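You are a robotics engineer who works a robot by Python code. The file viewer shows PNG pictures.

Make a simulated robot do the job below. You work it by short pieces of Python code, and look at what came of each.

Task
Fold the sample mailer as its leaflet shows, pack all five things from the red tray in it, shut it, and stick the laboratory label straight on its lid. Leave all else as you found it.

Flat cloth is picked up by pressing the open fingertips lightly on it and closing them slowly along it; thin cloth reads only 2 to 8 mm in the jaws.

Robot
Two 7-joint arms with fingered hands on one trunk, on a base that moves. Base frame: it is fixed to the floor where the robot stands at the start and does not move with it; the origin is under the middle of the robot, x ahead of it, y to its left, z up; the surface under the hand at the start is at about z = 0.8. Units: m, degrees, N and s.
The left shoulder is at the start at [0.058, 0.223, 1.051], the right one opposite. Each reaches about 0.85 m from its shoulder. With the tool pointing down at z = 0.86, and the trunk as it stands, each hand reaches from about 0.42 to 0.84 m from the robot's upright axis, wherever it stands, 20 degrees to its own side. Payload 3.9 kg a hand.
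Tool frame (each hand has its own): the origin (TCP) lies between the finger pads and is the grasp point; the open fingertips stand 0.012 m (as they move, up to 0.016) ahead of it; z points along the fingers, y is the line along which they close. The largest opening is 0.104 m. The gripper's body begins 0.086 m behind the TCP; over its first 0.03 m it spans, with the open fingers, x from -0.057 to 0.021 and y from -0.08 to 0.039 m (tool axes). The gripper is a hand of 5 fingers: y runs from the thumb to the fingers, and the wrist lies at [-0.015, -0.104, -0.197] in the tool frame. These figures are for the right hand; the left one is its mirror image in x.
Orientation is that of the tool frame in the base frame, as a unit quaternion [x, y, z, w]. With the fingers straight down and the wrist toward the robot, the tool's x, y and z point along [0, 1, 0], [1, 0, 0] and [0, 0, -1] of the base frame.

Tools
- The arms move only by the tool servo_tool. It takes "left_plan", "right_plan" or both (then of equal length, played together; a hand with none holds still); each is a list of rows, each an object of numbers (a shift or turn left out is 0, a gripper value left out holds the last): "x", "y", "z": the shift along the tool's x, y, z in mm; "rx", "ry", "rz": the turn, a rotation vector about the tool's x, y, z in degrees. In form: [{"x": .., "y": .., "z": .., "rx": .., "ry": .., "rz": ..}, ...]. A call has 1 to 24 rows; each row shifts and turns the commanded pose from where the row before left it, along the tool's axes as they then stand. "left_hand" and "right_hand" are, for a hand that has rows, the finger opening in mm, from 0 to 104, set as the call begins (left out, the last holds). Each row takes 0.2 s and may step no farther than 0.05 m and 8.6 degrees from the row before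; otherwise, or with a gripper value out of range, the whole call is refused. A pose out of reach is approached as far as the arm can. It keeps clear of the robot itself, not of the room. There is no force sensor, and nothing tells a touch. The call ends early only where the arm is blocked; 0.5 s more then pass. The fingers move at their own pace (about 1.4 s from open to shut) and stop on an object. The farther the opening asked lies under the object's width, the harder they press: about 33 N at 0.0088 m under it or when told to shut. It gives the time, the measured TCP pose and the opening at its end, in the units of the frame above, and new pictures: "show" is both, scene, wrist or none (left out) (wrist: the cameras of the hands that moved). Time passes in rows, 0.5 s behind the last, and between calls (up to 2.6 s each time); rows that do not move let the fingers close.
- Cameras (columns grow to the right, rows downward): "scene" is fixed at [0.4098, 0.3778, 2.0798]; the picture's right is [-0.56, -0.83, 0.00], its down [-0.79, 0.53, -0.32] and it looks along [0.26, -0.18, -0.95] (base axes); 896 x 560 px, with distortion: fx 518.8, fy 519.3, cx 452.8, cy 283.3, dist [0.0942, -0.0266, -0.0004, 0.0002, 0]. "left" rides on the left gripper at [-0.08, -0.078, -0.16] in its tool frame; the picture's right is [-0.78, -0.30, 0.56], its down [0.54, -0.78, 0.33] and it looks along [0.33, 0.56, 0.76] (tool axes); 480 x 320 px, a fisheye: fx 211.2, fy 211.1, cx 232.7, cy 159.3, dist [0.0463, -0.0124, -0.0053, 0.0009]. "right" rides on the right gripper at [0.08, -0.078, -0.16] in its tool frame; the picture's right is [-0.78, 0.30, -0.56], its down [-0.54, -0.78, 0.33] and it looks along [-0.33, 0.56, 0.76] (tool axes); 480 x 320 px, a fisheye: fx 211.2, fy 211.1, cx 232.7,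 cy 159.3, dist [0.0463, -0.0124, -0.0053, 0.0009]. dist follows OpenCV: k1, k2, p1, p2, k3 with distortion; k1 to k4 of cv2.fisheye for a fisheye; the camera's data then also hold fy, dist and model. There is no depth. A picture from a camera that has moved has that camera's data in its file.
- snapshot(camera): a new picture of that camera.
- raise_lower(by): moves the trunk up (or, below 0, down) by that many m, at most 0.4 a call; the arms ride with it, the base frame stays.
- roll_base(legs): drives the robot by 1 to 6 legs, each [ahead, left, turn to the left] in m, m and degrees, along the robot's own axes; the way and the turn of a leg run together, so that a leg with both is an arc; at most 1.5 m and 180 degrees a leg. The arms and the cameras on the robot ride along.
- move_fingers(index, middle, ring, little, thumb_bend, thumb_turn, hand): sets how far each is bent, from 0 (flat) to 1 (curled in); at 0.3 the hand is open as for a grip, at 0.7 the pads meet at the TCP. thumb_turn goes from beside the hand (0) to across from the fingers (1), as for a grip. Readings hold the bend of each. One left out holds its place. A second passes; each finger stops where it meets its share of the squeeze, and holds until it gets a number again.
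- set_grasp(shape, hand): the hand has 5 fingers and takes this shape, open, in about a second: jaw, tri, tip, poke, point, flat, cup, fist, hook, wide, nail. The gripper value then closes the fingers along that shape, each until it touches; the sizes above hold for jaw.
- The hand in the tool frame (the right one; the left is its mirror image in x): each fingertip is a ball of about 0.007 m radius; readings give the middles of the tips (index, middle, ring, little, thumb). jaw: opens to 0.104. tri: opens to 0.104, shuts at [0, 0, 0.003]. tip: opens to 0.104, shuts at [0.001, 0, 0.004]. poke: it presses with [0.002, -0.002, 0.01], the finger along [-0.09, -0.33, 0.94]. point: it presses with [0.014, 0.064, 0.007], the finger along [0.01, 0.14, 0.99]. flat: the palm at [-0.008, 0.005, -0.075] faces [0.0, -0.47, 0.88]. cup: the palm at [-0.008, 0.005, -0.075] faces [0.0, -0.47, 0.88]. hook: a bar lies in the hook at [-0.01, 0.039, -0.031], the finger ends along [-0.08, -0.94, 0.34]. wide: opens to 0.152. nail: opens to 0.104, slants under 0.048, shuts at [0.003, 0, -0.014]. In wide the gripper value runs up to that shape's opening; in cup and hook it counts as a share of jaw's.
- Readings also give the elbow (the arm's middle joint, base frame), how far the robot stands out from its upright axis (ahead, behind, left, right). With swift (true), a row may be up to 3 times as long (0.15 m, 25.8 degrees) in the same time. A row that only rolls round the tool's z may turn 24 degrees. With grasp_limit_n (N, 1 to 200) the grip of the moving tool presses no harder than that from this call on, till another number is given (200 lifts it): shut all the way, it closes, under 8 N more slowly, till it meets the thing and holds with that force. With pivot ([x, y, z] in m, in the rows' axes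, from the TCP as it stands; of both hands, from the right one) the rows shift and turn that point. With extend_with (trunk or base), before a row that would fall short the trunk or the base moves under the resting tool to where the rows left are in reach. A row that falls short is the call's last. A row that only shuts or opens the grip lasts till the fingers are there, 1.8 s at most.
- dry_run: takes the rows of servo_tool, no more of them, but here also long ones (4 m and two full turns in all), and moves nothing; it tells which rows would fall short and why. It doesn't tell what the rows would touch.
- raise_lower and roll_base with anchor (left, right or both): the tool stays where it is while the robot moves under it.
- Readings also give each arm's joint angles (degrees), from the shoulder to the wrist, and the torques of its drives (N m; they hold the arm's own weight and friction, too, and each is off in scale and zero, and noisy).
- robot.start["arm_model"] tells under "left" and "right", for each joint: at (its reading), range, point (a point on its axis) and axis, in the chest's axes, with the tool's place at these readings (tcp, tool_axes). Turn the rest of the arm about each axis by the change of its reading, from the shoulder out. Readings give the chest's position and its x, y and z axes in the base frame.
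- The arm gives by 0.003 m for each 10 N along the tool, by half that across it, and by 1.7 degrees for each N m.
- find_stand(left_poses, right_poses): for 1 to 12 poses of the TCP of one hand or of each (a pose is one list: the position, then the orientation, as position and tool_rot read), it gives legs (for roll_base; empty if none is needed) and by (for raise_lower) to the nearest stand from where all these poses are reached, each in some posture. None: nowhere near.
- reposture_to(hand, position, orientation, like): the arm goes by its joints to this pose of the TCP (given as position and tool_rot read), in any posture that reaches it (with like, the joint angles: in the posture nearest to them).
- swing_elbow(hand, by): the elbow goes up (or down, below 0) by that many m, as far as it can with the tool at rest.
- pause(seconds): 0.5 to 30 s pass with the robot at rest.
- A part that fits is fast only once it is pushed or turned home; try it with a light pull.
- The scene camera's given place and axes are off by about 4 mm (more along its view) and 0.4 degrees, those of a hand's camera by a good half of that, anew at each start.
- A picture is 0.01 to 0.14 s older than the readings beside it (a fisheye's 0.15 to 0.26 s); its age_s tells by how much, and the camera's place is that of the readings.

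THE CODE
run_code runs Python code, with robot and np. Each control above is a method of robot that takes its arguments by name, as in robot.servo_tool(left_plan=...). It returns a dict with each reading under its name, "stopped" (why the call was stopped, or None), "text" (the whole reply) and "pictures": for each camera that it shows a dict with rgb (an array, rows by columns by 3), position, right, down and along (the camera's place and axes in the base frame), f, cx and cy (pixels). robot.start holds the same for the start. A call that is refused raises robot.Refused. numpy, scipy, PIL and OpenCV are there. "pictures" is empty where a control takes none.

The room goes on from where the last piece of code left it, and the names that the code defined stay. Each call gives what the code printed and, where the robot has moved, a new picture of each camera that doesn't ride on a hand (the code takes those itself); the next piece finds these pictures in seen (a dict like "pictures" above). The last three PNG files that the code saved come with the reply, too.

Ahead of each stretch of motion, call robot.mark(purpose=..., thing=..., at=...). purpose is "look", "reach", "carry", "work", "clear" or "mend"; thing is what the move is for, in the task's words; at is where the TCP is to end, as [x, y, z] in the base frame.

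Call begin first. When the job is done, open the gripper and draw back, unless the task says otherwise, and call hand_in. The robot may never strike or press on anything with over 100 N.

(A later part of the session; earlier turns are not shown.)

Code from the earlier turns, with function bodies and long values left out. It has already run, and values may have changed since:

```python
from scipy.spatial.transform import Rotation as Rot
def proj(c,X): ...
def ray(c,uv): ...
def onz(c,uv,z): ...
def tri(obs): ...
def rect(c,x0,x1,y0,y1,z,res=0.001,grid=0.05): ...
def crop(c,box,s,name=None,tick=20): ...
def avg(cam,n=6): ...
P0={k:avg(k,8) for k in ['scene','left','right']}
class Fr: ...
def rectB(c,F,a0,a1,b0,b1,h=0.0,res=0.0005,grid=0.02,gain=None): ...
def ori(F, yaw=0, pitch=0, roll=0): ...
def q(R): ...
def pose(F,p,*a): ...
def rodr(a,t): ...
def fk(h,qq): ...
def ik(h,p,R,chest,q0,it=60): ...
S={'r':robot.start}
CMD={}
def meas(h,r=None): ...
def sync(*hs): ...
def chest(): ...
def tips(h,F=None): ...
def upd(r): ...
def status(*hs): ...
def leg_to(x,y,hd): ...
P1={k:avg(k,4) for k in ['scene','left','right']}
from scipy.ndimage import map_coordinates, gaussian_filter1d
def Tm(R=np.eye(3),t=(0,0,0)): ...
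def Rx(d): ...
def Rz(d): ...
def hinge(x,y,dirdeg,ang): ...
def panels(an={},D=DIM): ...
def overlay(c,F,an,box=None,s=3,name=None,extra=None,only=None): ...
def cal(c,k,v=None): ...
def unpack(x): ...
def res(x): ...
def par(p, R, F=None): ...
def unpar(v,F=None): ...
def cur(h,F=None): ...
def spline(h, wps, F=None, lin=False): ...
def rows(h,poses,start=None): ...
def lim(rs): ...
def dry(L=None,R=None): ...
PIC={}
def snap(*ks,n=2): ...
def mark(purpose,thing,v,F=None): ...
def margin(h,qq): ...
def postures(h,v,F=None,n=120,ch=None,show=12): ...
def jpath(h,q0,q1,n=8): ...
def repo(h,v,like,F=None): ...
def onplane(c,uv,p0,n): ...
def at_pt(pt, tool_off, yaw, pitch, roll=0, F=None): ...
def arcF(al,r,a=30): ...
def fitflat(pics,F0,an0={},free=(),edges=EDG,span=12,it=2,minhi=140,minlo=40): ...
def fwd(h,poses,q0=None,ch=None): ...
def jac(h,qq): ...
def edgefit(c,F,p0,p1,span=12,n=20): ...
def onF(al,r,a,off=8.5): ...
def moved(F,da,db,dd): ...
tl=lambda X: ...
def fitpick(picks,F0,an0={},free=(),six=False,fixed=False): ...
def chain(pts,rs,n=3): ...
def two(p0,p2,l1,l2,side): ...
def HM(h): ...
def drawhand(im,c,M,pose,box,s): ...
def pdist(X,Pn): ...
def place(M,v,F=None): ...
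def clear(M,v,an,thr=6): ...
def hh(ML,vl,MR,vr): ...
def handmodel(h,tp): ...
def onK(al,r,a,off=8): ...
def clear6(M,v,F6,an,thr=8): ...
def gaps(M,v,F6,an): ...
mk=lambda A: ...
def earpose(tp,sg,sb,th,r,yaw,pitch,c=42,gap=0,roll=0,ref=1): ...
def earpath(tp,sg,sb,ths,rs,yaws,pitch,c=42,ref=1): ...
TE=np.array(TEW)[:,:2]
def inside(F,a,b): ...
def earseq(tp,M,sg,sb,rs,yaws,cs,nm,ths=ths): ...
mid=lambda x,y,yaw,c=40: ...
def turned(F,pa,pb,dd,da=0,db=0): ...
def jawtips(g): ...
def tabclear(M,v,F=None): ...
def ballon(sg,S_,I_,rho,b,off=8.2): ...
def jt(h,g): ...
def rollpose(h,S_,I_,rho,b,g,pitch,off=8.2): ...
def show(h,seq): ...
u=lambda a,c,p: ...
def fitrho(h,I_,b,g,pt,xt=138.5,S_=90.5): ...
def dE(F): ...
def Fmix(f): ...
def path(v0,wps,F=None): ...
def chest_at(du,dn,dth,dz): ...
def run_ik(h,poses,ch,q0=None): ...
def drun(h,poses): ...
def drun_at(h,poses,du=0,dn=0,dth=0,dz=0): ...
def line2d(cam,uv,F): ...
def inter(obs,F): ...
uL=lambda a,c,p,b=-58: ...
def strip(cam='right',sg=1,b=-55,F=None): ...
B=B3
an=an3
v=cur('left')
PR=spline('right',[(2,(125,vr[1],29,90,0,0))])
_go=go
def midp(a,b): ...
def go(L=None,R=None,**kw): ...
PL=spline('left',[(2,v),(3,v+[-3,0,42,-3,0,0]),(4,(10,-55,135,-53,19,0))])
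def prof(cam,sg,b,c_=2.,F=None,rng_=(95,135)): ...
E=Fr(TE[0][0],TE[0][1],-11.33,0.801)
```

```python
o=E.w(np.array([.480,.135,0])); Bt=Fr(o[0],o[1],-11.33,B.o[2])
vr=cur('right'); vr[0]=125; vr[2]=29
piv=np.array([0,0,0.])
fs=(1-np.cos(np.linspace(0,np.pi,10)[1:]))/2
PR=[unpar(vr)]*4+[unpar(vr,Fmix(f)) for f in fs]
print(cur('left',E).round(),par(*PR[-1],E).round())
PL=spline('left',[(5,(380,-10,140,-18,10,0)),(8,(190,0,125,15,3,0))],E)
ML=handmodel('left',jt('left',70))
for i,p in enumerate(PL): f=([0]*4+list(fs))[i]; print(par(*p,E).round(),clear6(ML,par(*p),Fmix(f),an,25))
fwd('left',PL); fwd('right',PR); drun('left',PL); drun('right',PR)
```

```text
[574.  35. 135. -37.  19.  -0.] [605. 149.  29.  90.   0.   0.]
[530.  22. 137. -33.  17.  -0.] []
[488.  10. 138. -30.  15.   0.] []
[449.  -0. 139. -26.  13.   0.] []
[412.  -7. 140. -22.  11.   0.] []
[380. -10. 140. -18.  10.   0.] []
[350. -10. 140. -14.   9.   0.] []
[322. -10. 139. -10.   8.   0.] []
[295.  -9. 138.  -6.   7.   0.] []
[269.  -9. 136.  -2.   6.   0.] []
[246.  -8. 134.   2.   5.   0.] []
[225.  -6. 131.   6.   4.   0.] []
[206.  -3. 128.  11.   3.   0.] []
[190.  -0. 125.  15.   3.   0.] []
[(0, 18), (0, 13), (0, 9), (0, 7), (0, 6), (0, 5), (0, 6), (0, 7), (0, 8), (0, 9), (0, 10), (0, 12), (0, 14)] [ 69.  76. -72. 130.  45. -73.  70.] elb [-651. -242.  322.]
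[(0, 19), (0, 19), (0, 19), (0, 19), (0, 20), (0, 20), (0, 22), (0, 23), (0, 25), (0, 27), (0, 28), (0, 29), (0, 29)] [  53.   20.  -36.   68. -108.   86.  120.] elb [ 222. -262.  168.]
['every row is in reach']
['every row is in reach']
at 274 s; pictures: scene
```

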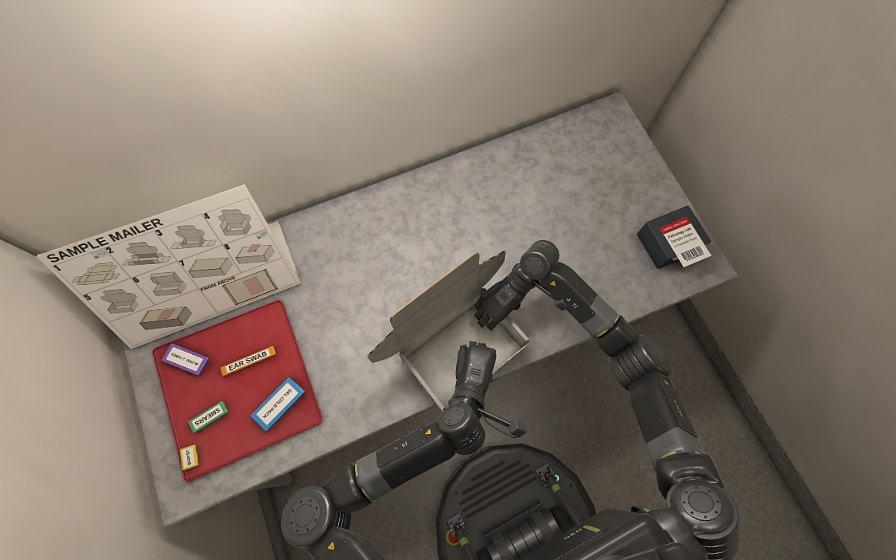

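```python
import inspect
snap('scene','left','right')
status()
from PIL import Image
Image.fromarray(PIC['scene']['rgb']).resize((1792,1120),Image.LANCZOS).save('sc.png')
Image.fromarray(np.hstack([PIC['left']['rgb'],PIC['right']['rgb']])).resize((1920,640),Image.LANCZOS).save('lr.png')
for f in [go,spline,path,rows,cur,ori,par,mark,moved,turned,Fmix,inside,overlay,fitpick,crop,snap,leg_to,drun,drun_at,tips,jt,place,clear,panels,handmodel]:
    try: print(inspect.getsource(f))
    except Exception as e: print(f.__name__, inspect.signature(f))
```

```text
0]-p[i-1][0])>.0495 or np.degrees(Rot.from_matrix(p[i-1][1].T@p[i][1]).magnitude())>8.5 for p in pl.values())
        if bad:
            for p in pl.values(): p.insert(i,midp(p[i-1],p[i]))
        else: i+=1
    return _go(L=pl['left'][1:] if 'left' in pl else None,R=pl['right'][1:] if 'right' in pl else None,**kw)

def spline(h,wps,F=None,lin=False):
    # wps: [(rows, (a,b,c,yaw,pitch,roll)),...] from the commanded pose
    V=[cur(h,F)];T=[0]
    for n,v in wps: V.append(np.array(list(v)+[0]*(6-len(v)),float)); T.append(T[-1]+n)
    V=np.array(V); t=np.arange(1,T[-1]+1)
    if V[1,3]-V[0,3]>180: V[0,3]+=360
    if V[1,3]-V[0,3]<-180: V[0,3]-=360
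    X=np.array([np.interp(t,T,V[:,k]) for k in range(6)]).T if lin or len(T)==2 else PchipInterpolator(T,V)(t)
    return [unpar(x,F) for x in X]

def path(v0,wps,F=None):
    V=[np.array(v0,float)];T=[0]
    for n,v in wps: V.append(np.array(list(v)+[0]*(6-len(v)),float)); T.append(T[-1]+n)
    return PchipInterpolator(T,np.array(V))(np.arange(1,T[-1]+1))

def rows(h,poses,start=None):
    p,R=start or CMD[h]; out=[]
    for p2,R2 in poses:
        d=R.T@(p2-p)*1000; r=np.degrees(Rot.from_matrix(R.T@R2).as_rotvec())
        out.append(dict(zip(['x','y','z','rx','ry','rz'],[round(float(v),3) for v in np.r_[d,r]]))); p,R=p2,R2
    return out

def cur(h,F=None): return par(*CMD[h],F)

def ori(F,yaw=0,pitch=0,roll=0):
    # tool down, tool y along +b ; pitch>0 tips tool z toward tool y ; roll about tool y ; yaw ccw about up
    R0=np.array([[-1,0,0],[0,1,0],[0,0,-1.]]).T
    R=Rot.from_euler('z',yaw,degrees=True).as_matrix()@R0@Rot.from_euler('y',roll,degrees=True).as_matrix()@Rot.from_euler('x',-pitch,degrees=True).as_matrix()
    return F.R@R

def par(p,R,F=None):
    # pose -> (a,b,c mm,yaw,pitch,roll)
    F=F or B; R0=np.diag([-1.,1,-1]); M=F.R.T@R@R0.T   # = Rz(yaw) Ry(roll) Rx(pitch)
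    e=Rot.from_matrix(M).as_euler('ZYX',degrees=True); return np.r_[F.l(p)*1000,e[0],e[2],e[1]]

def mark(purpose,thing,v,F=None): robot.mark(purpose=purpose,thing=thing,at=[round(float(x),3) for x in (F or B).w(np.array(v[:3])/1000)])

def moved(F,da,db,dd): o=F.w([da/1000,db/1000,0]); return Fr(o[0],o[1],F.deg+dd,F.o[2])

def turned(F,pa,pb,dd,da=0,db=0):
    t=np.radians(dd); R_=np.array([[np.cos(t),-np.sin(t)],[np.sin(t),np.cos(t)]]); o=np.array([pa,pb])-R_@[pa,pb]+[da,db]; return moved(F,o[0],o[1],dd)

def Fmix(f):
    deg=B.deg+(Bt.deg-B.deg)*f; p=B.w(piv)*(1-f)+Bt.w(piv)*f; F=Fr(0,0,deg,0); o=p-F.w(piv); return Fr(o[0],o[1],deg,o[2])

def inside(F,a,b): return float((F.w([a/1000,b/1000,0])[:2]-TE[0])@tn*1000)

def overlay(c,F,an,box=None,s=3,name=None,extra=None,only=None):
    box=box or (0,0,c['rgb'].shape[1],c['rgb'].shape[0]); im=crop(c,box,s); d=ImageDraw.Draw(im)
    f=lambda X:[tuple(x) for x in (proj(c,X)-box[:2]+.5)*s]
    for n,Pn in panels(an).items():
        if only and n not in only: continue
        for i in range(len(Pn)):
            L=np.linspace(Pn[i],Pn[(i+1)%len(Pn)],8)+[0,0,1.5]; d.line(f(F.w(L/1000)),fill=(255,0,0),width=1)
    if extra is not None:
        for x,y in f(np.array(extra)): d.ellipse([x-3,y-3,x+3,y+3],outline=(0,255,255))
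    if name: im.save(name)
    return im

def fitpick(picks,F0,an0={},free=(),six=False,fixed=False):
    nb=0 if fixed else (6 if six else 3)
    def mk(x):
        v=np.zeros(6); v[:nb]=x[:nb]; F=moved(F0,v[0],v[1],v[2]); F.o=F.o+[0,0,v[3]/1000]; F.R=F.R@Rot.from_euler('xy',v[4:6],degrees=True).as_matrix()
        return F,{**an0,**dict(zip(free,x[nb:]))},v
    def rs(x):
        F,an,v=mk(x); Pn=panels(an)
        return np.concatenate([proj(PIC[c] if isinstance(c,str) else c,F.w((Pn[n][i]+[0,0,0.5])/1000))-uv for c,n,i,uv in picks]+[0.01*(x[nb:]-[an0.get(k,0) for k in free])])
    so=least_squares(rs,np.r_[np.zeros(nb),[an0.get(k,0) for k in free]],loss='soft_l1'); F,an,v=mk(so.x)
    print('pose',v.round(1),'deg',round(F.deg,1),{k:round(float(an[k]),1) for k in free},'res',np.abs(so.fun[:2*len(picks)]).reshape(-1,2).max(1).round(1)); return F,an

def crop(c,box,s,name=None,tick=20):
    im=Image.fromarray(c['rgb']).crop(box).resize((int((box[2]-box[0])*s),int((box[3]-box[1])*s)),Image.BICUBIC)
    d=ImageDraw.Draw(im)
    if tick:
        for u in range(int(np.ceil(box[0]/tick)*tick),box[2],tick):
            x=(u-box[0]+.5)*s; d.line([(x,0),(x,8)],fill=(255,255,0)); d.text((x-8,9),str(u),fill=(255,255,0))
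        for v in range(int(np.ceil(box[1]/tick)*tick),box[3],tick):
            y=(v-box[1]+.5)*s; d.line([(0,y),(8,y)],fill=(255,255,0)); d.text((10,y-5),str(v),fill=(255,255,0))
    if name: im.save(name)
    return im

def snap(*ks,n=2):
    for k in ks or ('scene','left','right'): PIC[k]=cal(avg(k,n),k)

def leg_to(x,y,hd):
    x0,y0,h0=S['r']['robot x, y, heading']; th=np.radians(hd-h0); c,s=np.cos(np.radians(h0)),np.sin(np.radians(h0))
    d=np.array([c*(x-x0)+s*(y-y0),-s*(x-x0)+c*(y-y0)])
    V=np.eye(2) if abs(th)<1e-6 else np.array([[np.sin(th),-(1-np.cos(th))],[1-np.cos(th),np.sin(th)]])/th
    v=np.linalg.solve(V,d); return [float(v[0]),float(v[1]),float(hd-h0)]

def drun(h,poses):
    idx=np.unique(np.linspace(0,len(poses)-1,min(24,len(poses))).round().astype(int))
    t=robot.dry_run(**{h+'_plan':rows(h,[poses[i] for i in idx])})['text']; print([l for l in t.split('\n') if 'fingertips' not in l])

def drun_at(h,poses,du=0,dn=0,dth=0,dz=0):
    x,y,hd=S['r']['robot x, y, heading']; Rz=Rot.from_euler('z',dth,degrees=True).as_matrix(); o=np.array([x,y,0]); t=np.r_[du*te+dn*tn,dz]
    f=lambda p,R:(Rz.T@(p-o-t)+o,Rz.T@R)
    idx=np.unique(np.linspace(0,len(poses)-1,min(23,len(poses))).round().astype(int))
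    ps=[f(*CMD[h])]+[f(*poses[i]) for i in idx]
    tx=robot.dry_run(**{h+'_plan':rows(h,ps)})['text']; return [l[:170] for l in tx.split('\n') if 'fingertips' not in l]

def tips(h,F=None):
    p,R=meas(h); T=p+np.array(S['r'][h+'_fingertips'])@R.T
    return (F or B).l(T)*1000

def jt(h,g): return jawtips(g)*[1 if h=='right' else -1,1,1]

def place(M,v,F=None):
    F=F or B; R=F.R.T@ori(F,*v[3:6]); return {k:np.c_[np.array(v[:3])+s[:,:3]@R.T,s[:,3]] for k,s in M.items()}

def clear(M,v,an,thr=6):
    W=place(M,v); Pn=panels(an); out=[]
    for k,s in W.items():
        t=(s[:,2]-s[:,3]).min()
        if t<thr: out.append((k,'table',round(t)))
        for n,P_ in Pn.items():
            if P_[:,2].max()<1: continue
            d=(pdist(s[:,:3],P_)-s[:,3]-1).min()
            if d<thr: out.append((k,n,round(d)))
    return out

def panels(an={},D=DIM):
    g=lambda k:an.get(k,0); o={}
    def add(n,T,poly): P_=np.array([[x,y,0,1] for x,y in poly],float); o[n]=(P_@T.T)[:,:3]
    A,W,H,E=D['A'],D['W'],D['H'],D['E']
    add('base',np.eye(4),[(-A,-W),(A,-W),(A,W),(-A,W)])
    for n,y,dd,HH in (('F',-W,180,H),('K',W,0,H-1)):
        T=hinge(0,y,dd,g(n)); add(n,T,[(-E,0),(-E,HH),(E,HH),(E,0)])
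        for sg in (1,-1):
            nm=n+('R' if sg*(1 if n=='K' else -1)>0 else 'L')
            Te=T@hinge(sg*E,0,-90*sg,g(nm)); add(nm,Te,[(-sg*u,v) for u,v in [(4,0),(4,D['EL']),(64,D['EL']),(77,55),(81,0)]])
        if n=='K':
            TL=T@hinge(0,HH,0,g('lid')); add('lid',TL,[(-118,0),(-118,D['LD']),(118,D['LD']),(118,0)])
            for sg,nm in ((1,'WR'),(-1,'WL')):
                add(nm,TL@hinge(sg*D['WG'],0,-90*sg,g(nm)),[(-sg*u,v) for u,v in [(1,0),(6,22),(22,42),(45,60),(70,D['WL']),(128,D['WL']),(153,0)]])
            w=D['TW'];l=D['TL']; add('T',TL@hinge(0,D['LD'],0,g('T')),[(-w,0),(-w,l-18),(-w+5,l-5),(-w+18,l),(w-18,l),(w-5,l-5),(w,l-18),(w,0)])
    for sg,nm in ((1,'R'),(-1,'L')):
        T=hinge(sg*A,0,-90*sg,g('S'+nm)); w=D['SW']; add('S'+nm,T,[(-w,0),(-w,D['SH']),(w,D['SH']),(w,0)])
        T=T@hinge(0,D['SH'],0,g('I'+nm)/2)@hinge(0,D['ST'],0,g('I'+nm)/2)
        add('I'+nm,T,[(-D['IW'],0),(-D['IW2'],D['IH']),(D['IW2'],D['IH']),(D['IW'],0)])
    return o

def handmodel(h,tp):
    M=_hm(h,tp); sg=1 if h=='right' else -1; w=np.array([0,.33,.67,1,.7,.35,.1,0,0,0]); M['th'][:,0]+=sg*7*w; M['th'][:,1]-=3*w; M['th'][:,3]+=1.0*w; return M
at 274 s; pictures: sc.png, lr.png
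```

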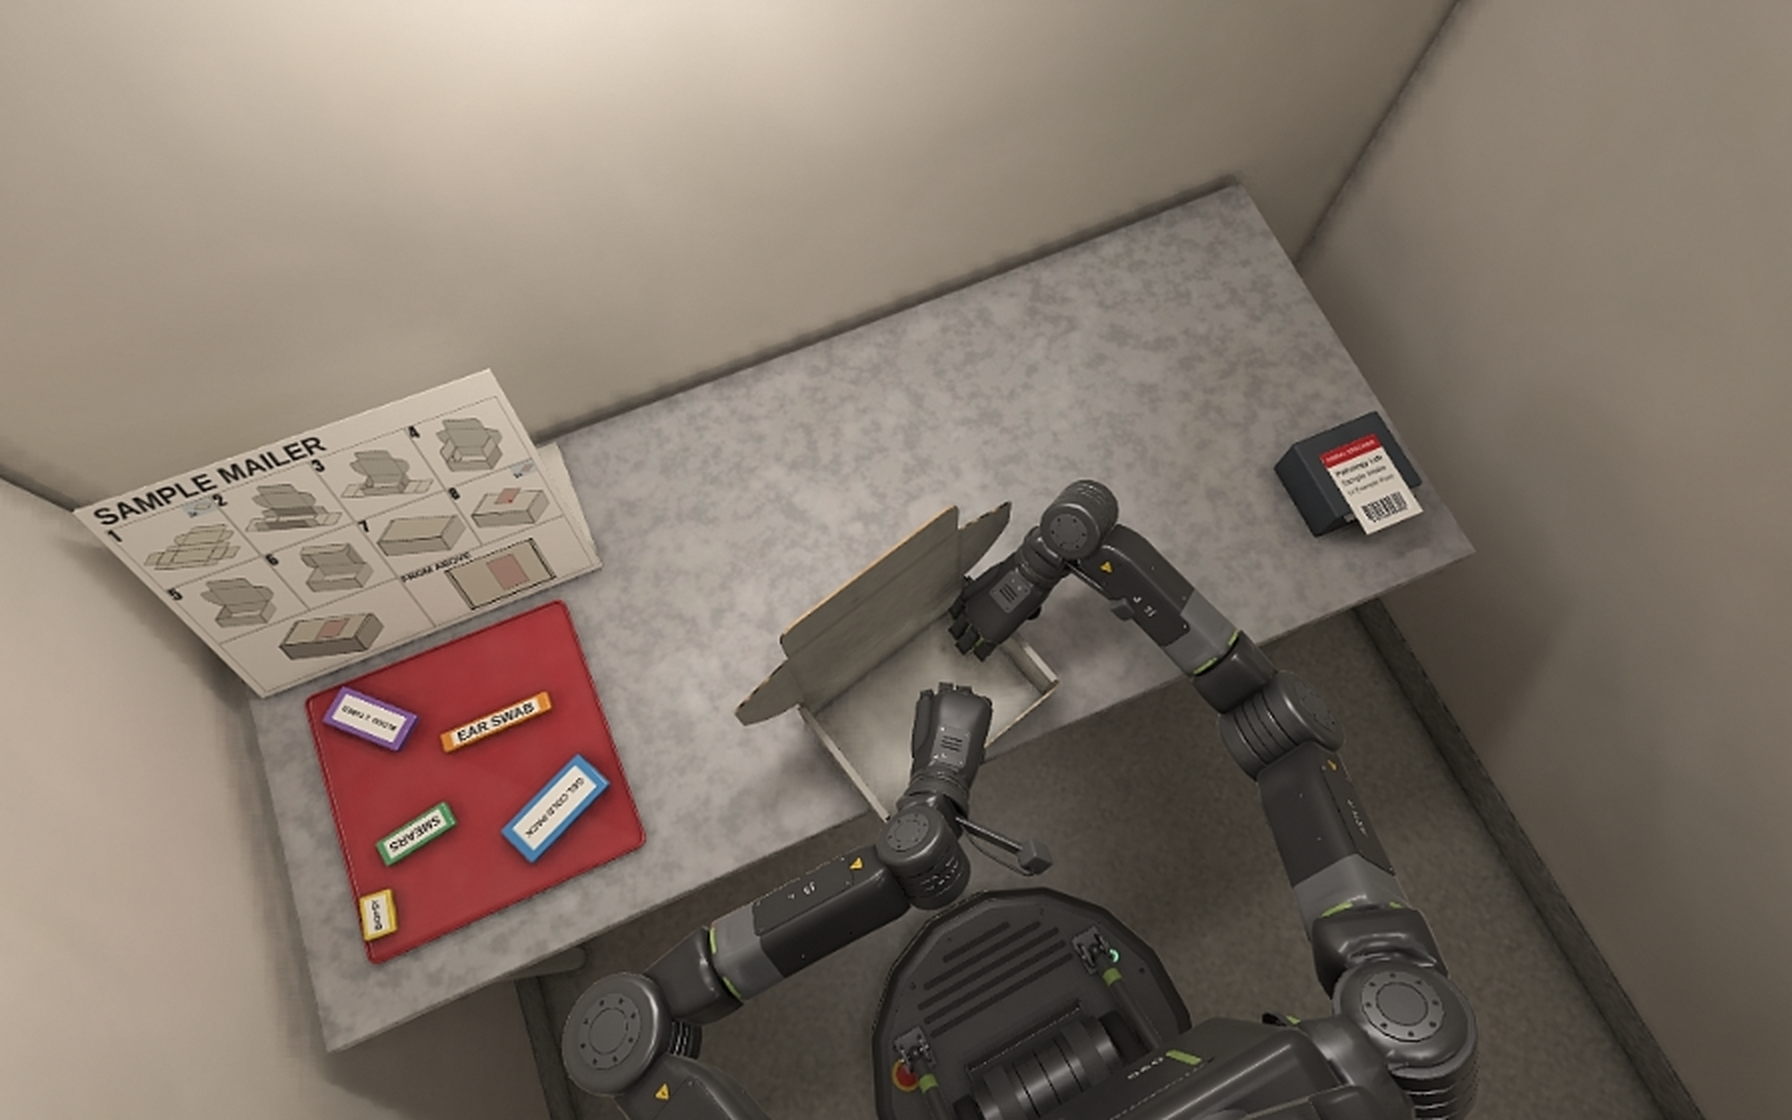

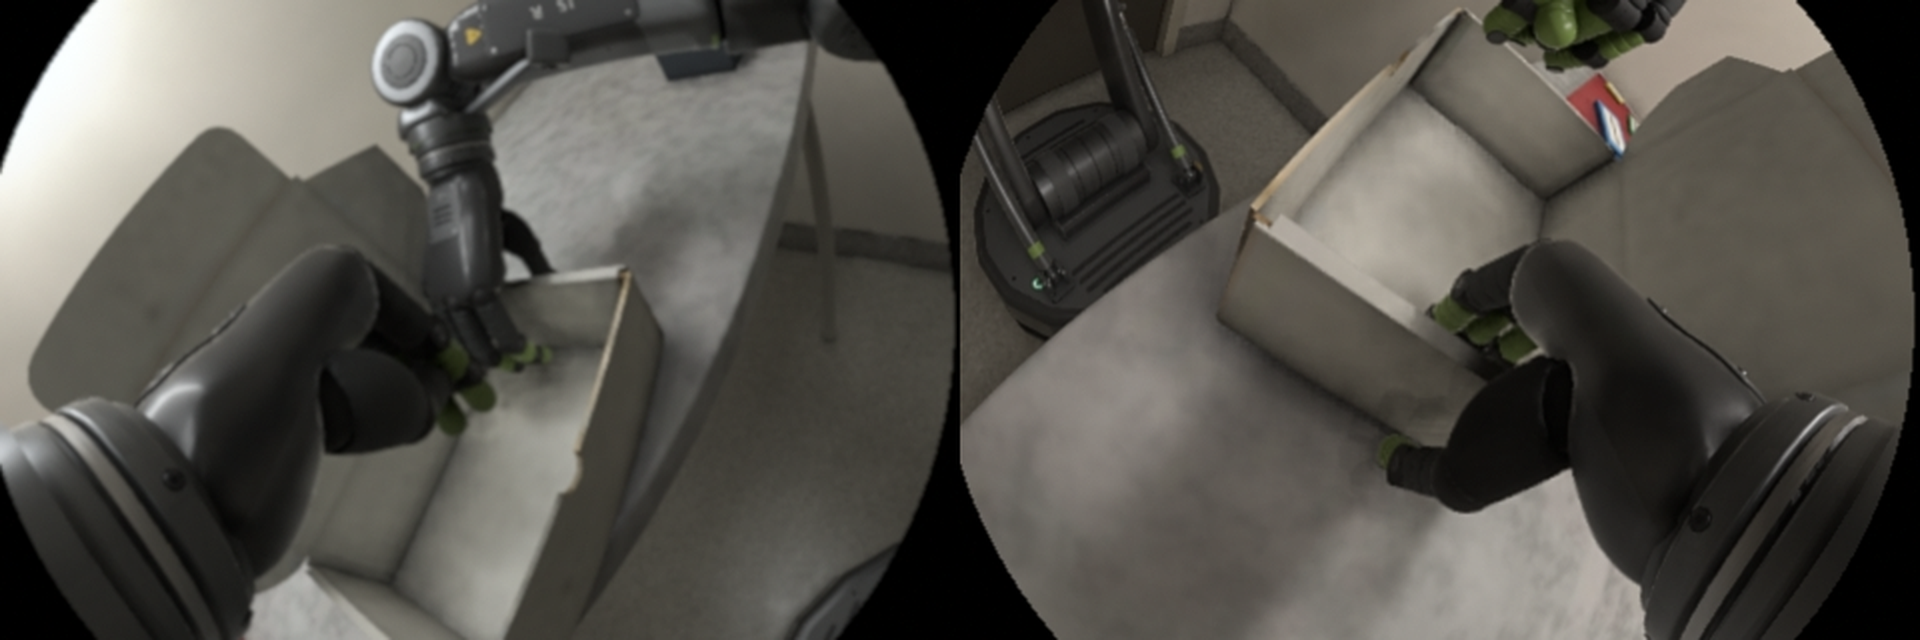

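```python
status()
print('PR'); 
for p in PR: print(par(*p,E).round(1))
print('PL')
for p in PL: print(par(*p,E).round(1))
print(cur('right',E).round(1),cur('left',E).round(1))
```

```text
t 273.5 base [0.1157, 0.3238, -7.1] chest [0.1025, 0.328, 1.1585]
left tcp [ 11.  -54.1 134.1] err [ 1.   0.9 -0.9] rot [-0.2 -0.1 -0.1] open 0.0 jaw 
   q [70.3, 26.1, -80.2, 120.2, 27.3, -64.1, 57.0] tau [12.91, -1.98, 6.89, 3.4, -0.71, 0.41, 0.18] elb [-424.  -96.  241.]
right tcp [122.8  12.2  30.1] err [-2.2 -1.4  1.1] rot [-0.1 -0.  -0.1] open 0.0373 jaw 
   q [53.9, 24.4, -35.2, 66.3, -100.5, 95.7, 102.7] tau [18.08, 2.07, 5.56, 3.73, 0.74, -0.25, 0.13] elb [ 248. -274.  179.]
PR
[665.7 132.3  29.  106.    0.    0. ]
[665.7 132.3  29.  106.    0.    0. ]
[665.7 132.3  29.  106.    0.    0. ]
[665.7 132.3  29.  106.    0.    0. ]
[664.  132.8  29.  105.6   0.    0. ]
[659.1 134.4  29.  104.2   0.    0. ]
[651.4 136.6  29.  102.    0.    0. ]
[641.8 139.4  29.   99.4   0.    0. ]
[631.2 142.2  29.   96.6   0.    0. ]
[621.1 144.8  29.   94.    0.    0. ]
[612.6 146.9  29.   91.9   0.    0. ]
[607.  148.2  29.   90.5   0.    0. ]
[605.  148.7  29.   90.    0.    0. ]
PL
[530.2  21.7 136.9 -33.3  16.9  -0. ]
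[488.1   9.6 138.3 -29.5  14.9   0. ]
[448.5  -0.5 139.3 -25.7  13.    0. ]
[412.3  -7.4 139.8 -21.9  11.4   0. ]
[380. -10. 140. -18.  10.   0.]
[350.4 -10.  139.8 -14.    8.8   0. ]
[322.   -9.8 139.  -10.    7.7   0. ]
[294.9  -9.5 137.8  -6.    6.6   0. ]
[269.4  -8.8 136.1  -1.9   5.6   0. ]
[246.   -7.6 134.    2.3   4.7   0. ]
[224.7  -5.8 131.4   6.4   4.    0. ]
[206.   -3.3 128.4  10.7   3.4   0. ]
[190.  -0. 125.  15.   3.   0.]
[665.7 132.3  29.  106.    0.    0. ] [574.2  34.5 135.  -37.   19.   -0. ]
at 274 s; pictures: none, as the robot has not moved
```

```python
snap('scene',n=8)
crop(PIC['scene'],(30,175,310,355),6,'lf.png',tick=0)
crop(PIC['scene'],(140,290,340,490),6,'tray.png')
crop(PIC['scene'],(620,190,740,290),9,'lab.png')
```

```text
at 274 s; pictures: lf.png, tray.png, lab.png
```

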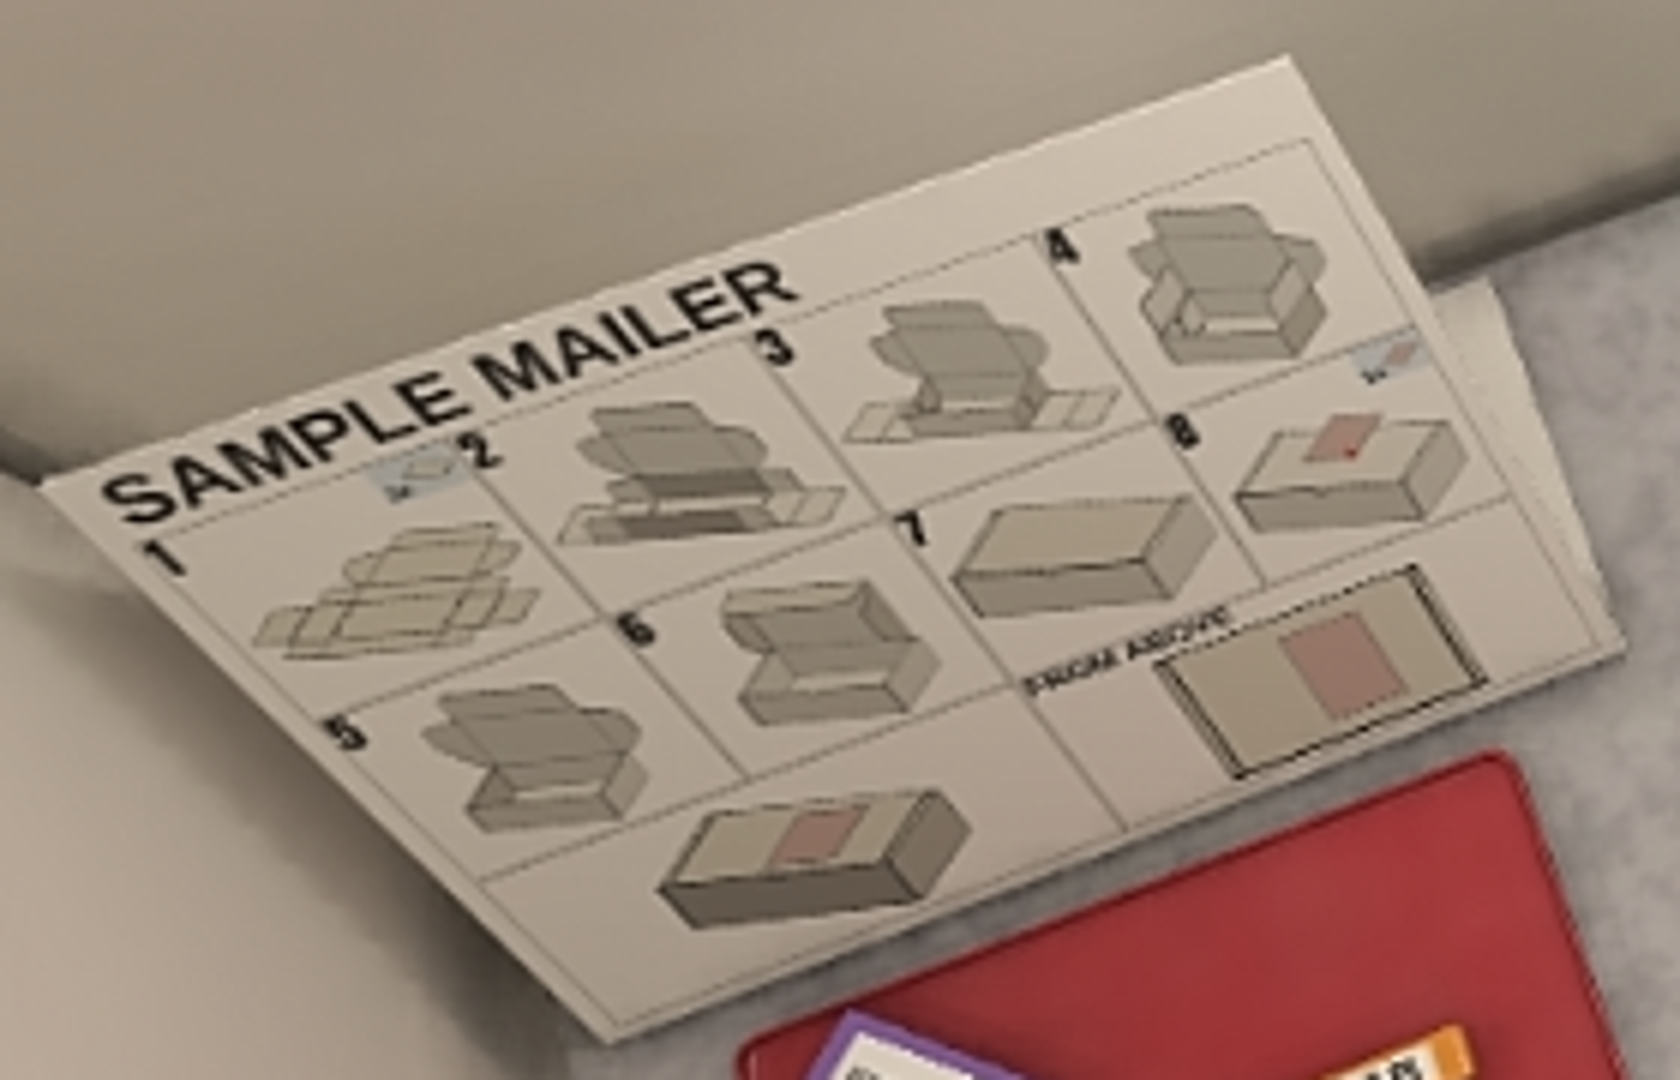

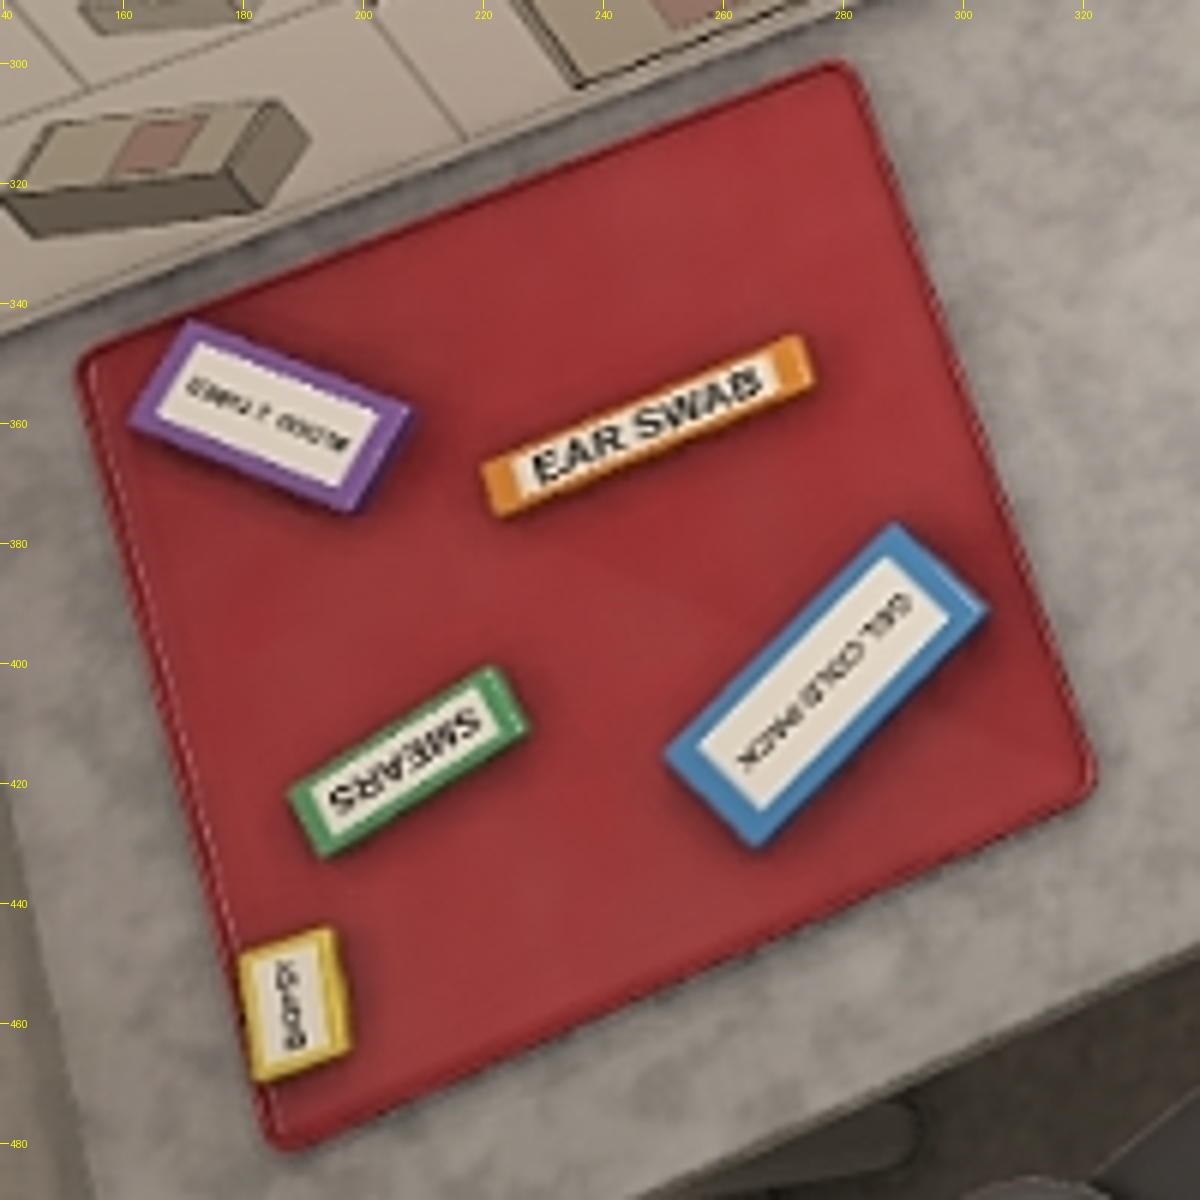

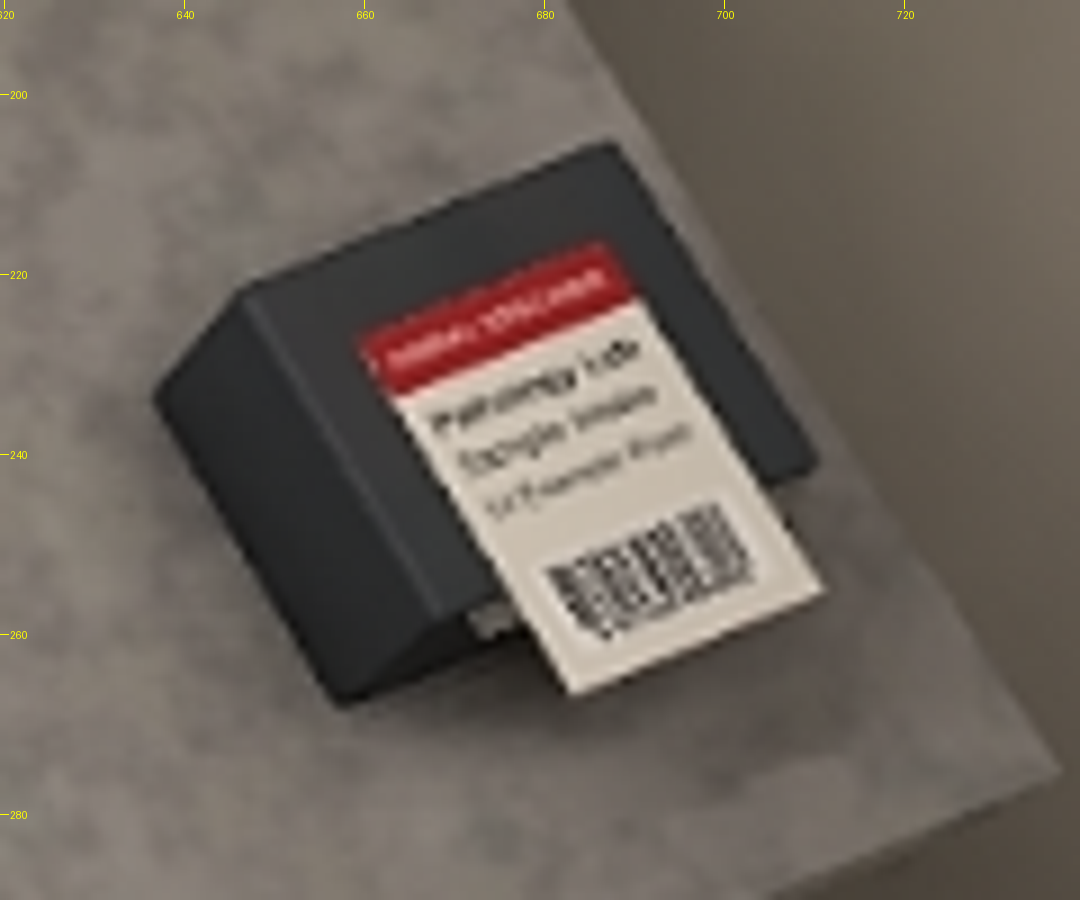

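```python
mark('carry','mailer',[605,149,29],E)
go(L=PL,R=PR,rh=0,lh=80)
snap('scene','left','right')
Bold=B; B=Bt
a=overlay(PIC['scene'],B,an,(300,220,560,420),5,'sc.png')
Image.fromarray(np.hstack([PIC['left']['rgb'],PIC['right']['rgb']])).resize((1920,640),Image.LANCZOS).save('lr.png')
```

```text
NOTE ["left joints allow a turn about the tool's z of: [230.0, -100.0]", "right joints allow a turn about the tool's z of: [60.0, -60.0]"]
t 278.2 base [0.1158, 0.3238, -7.1] chest [0.1016, 0.3275, 1.1587]
left tcp [-367.6   17.8  122.2] err [ 1.1 -0.2 -2.8] rot [ 0.1 -0.3 -0.1] open 0.0783 jaw 
   q [67.2, 76.6, -70.9, 130.6, 44.8, -72.8, 70.1] tau [8.04, 2.96, 6.61, 2.11, -0.64, 0.11, 0.13] elb [-651. -243.  322.]
right tcp [69.2 43.2 31.4] err [-2.  -3.   2.4] rot [-0.2  0.3 -0.3] open 0.0015 jaw 
   q [52.5, 19.3, -34.6, 69.1, -108.3, 86.3, 120.5] tau [18.3, 1.55, 5.85, 4.27, 0.65, -0.46, 0.12] elb [ 219. -264.  165.]
at 278 s; pictures: scene, sc.png, lr.png
```

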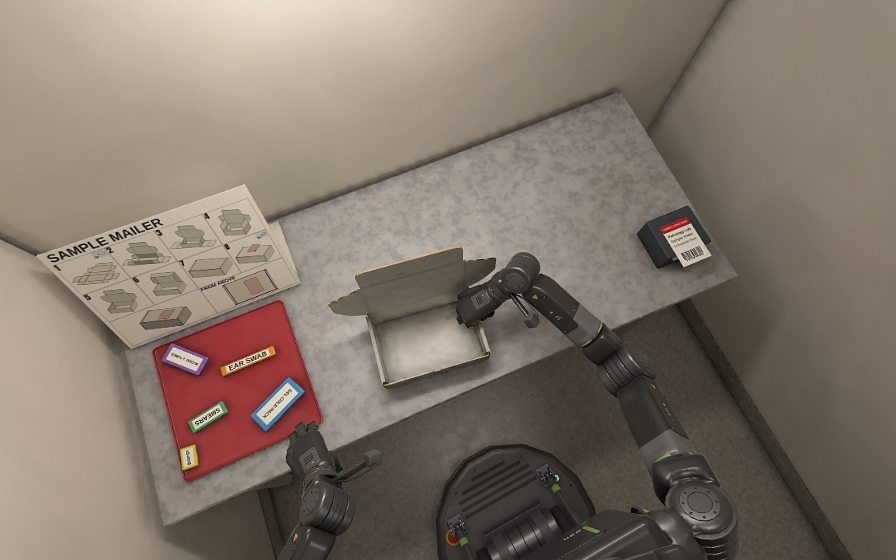

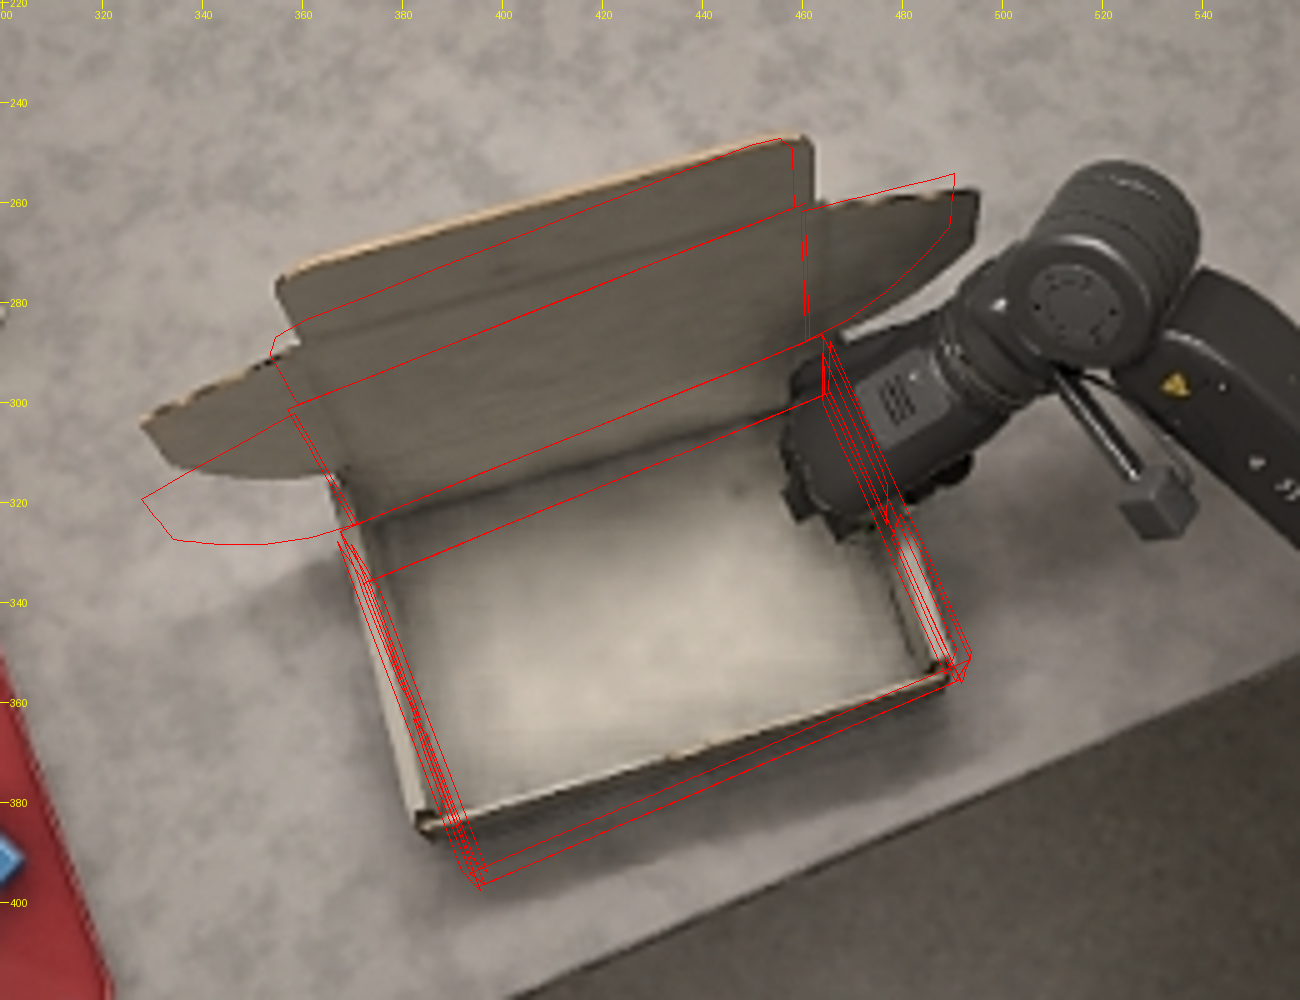

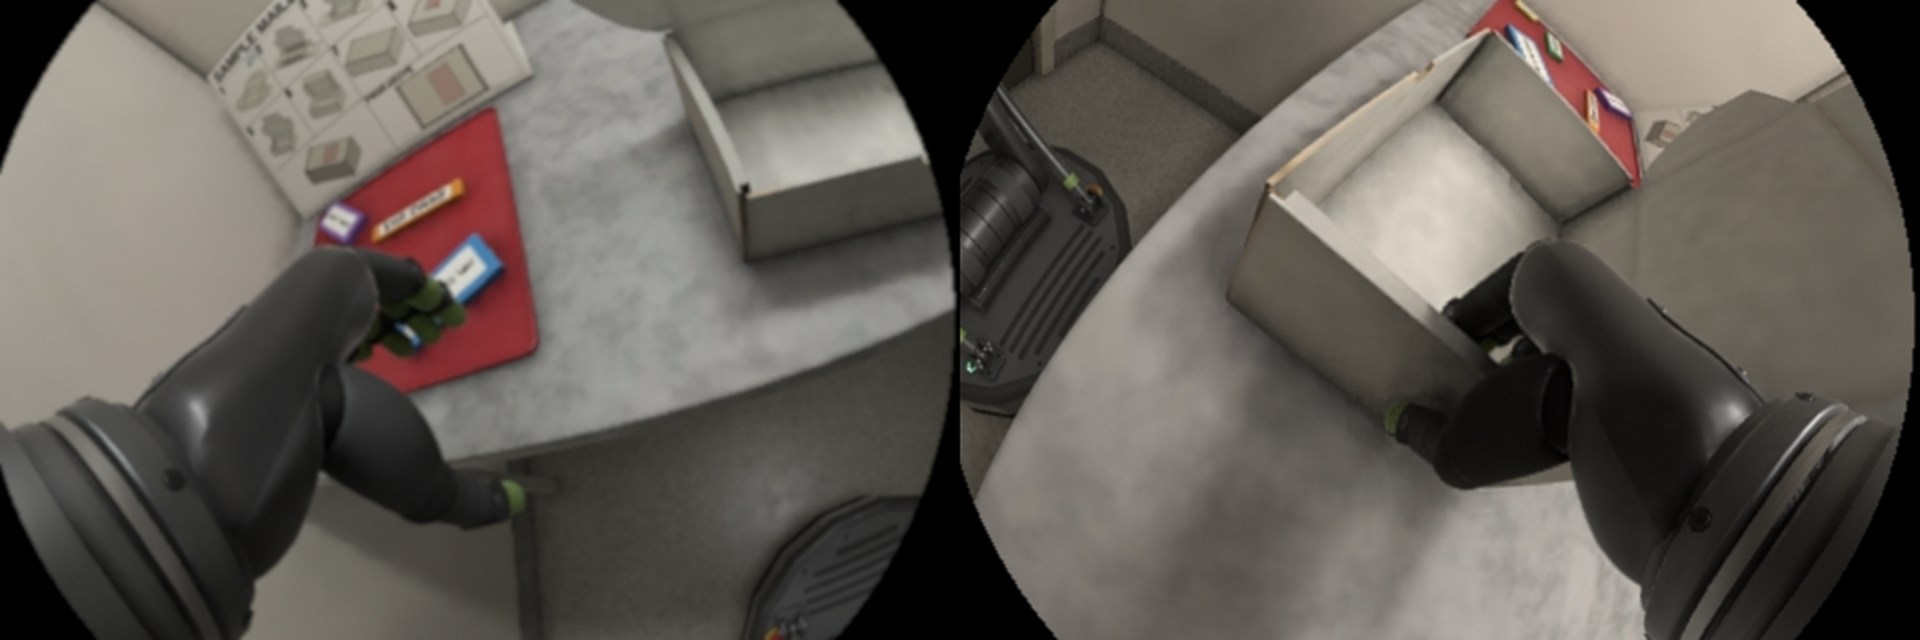

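```python
snap('scene','left','right',n=6)
B,an=fitpick([('scene','WL',5,(327.3,303.5)),('scene','WR',5,(494.8,257.3)),('scene','SL',1,(381.8,382.5)),('scene','F',1,(489,356)),('scene','F',2,(385.5,386))],B,an,free=('K','F','WL','WR'))
print(E.l(B.o)*1000,B.deg)
overlay(PIC['scene'],B,an,(300,220,560,420),5,'sc.png')
crop(PIC['left'],(130,30,290,210),7,'l.png',tick=10)
overlay(PIC['left'],B,an,(280,0,480,200),6,'l2.png')
```

```text
pose [-2.3 16.7 -6.8  0.   0.   0. ] deg -18.1 {'K': 89.5, 'F': 81.4, 'WL': -8.3, 'WR': -8.9} res [0.2 0.2 0.5 0.2 0.9]
[477.661  151.6511   0.    ] -18.110463643003275
at 278 s; pictures: sc.png, l.png, l2.png
```

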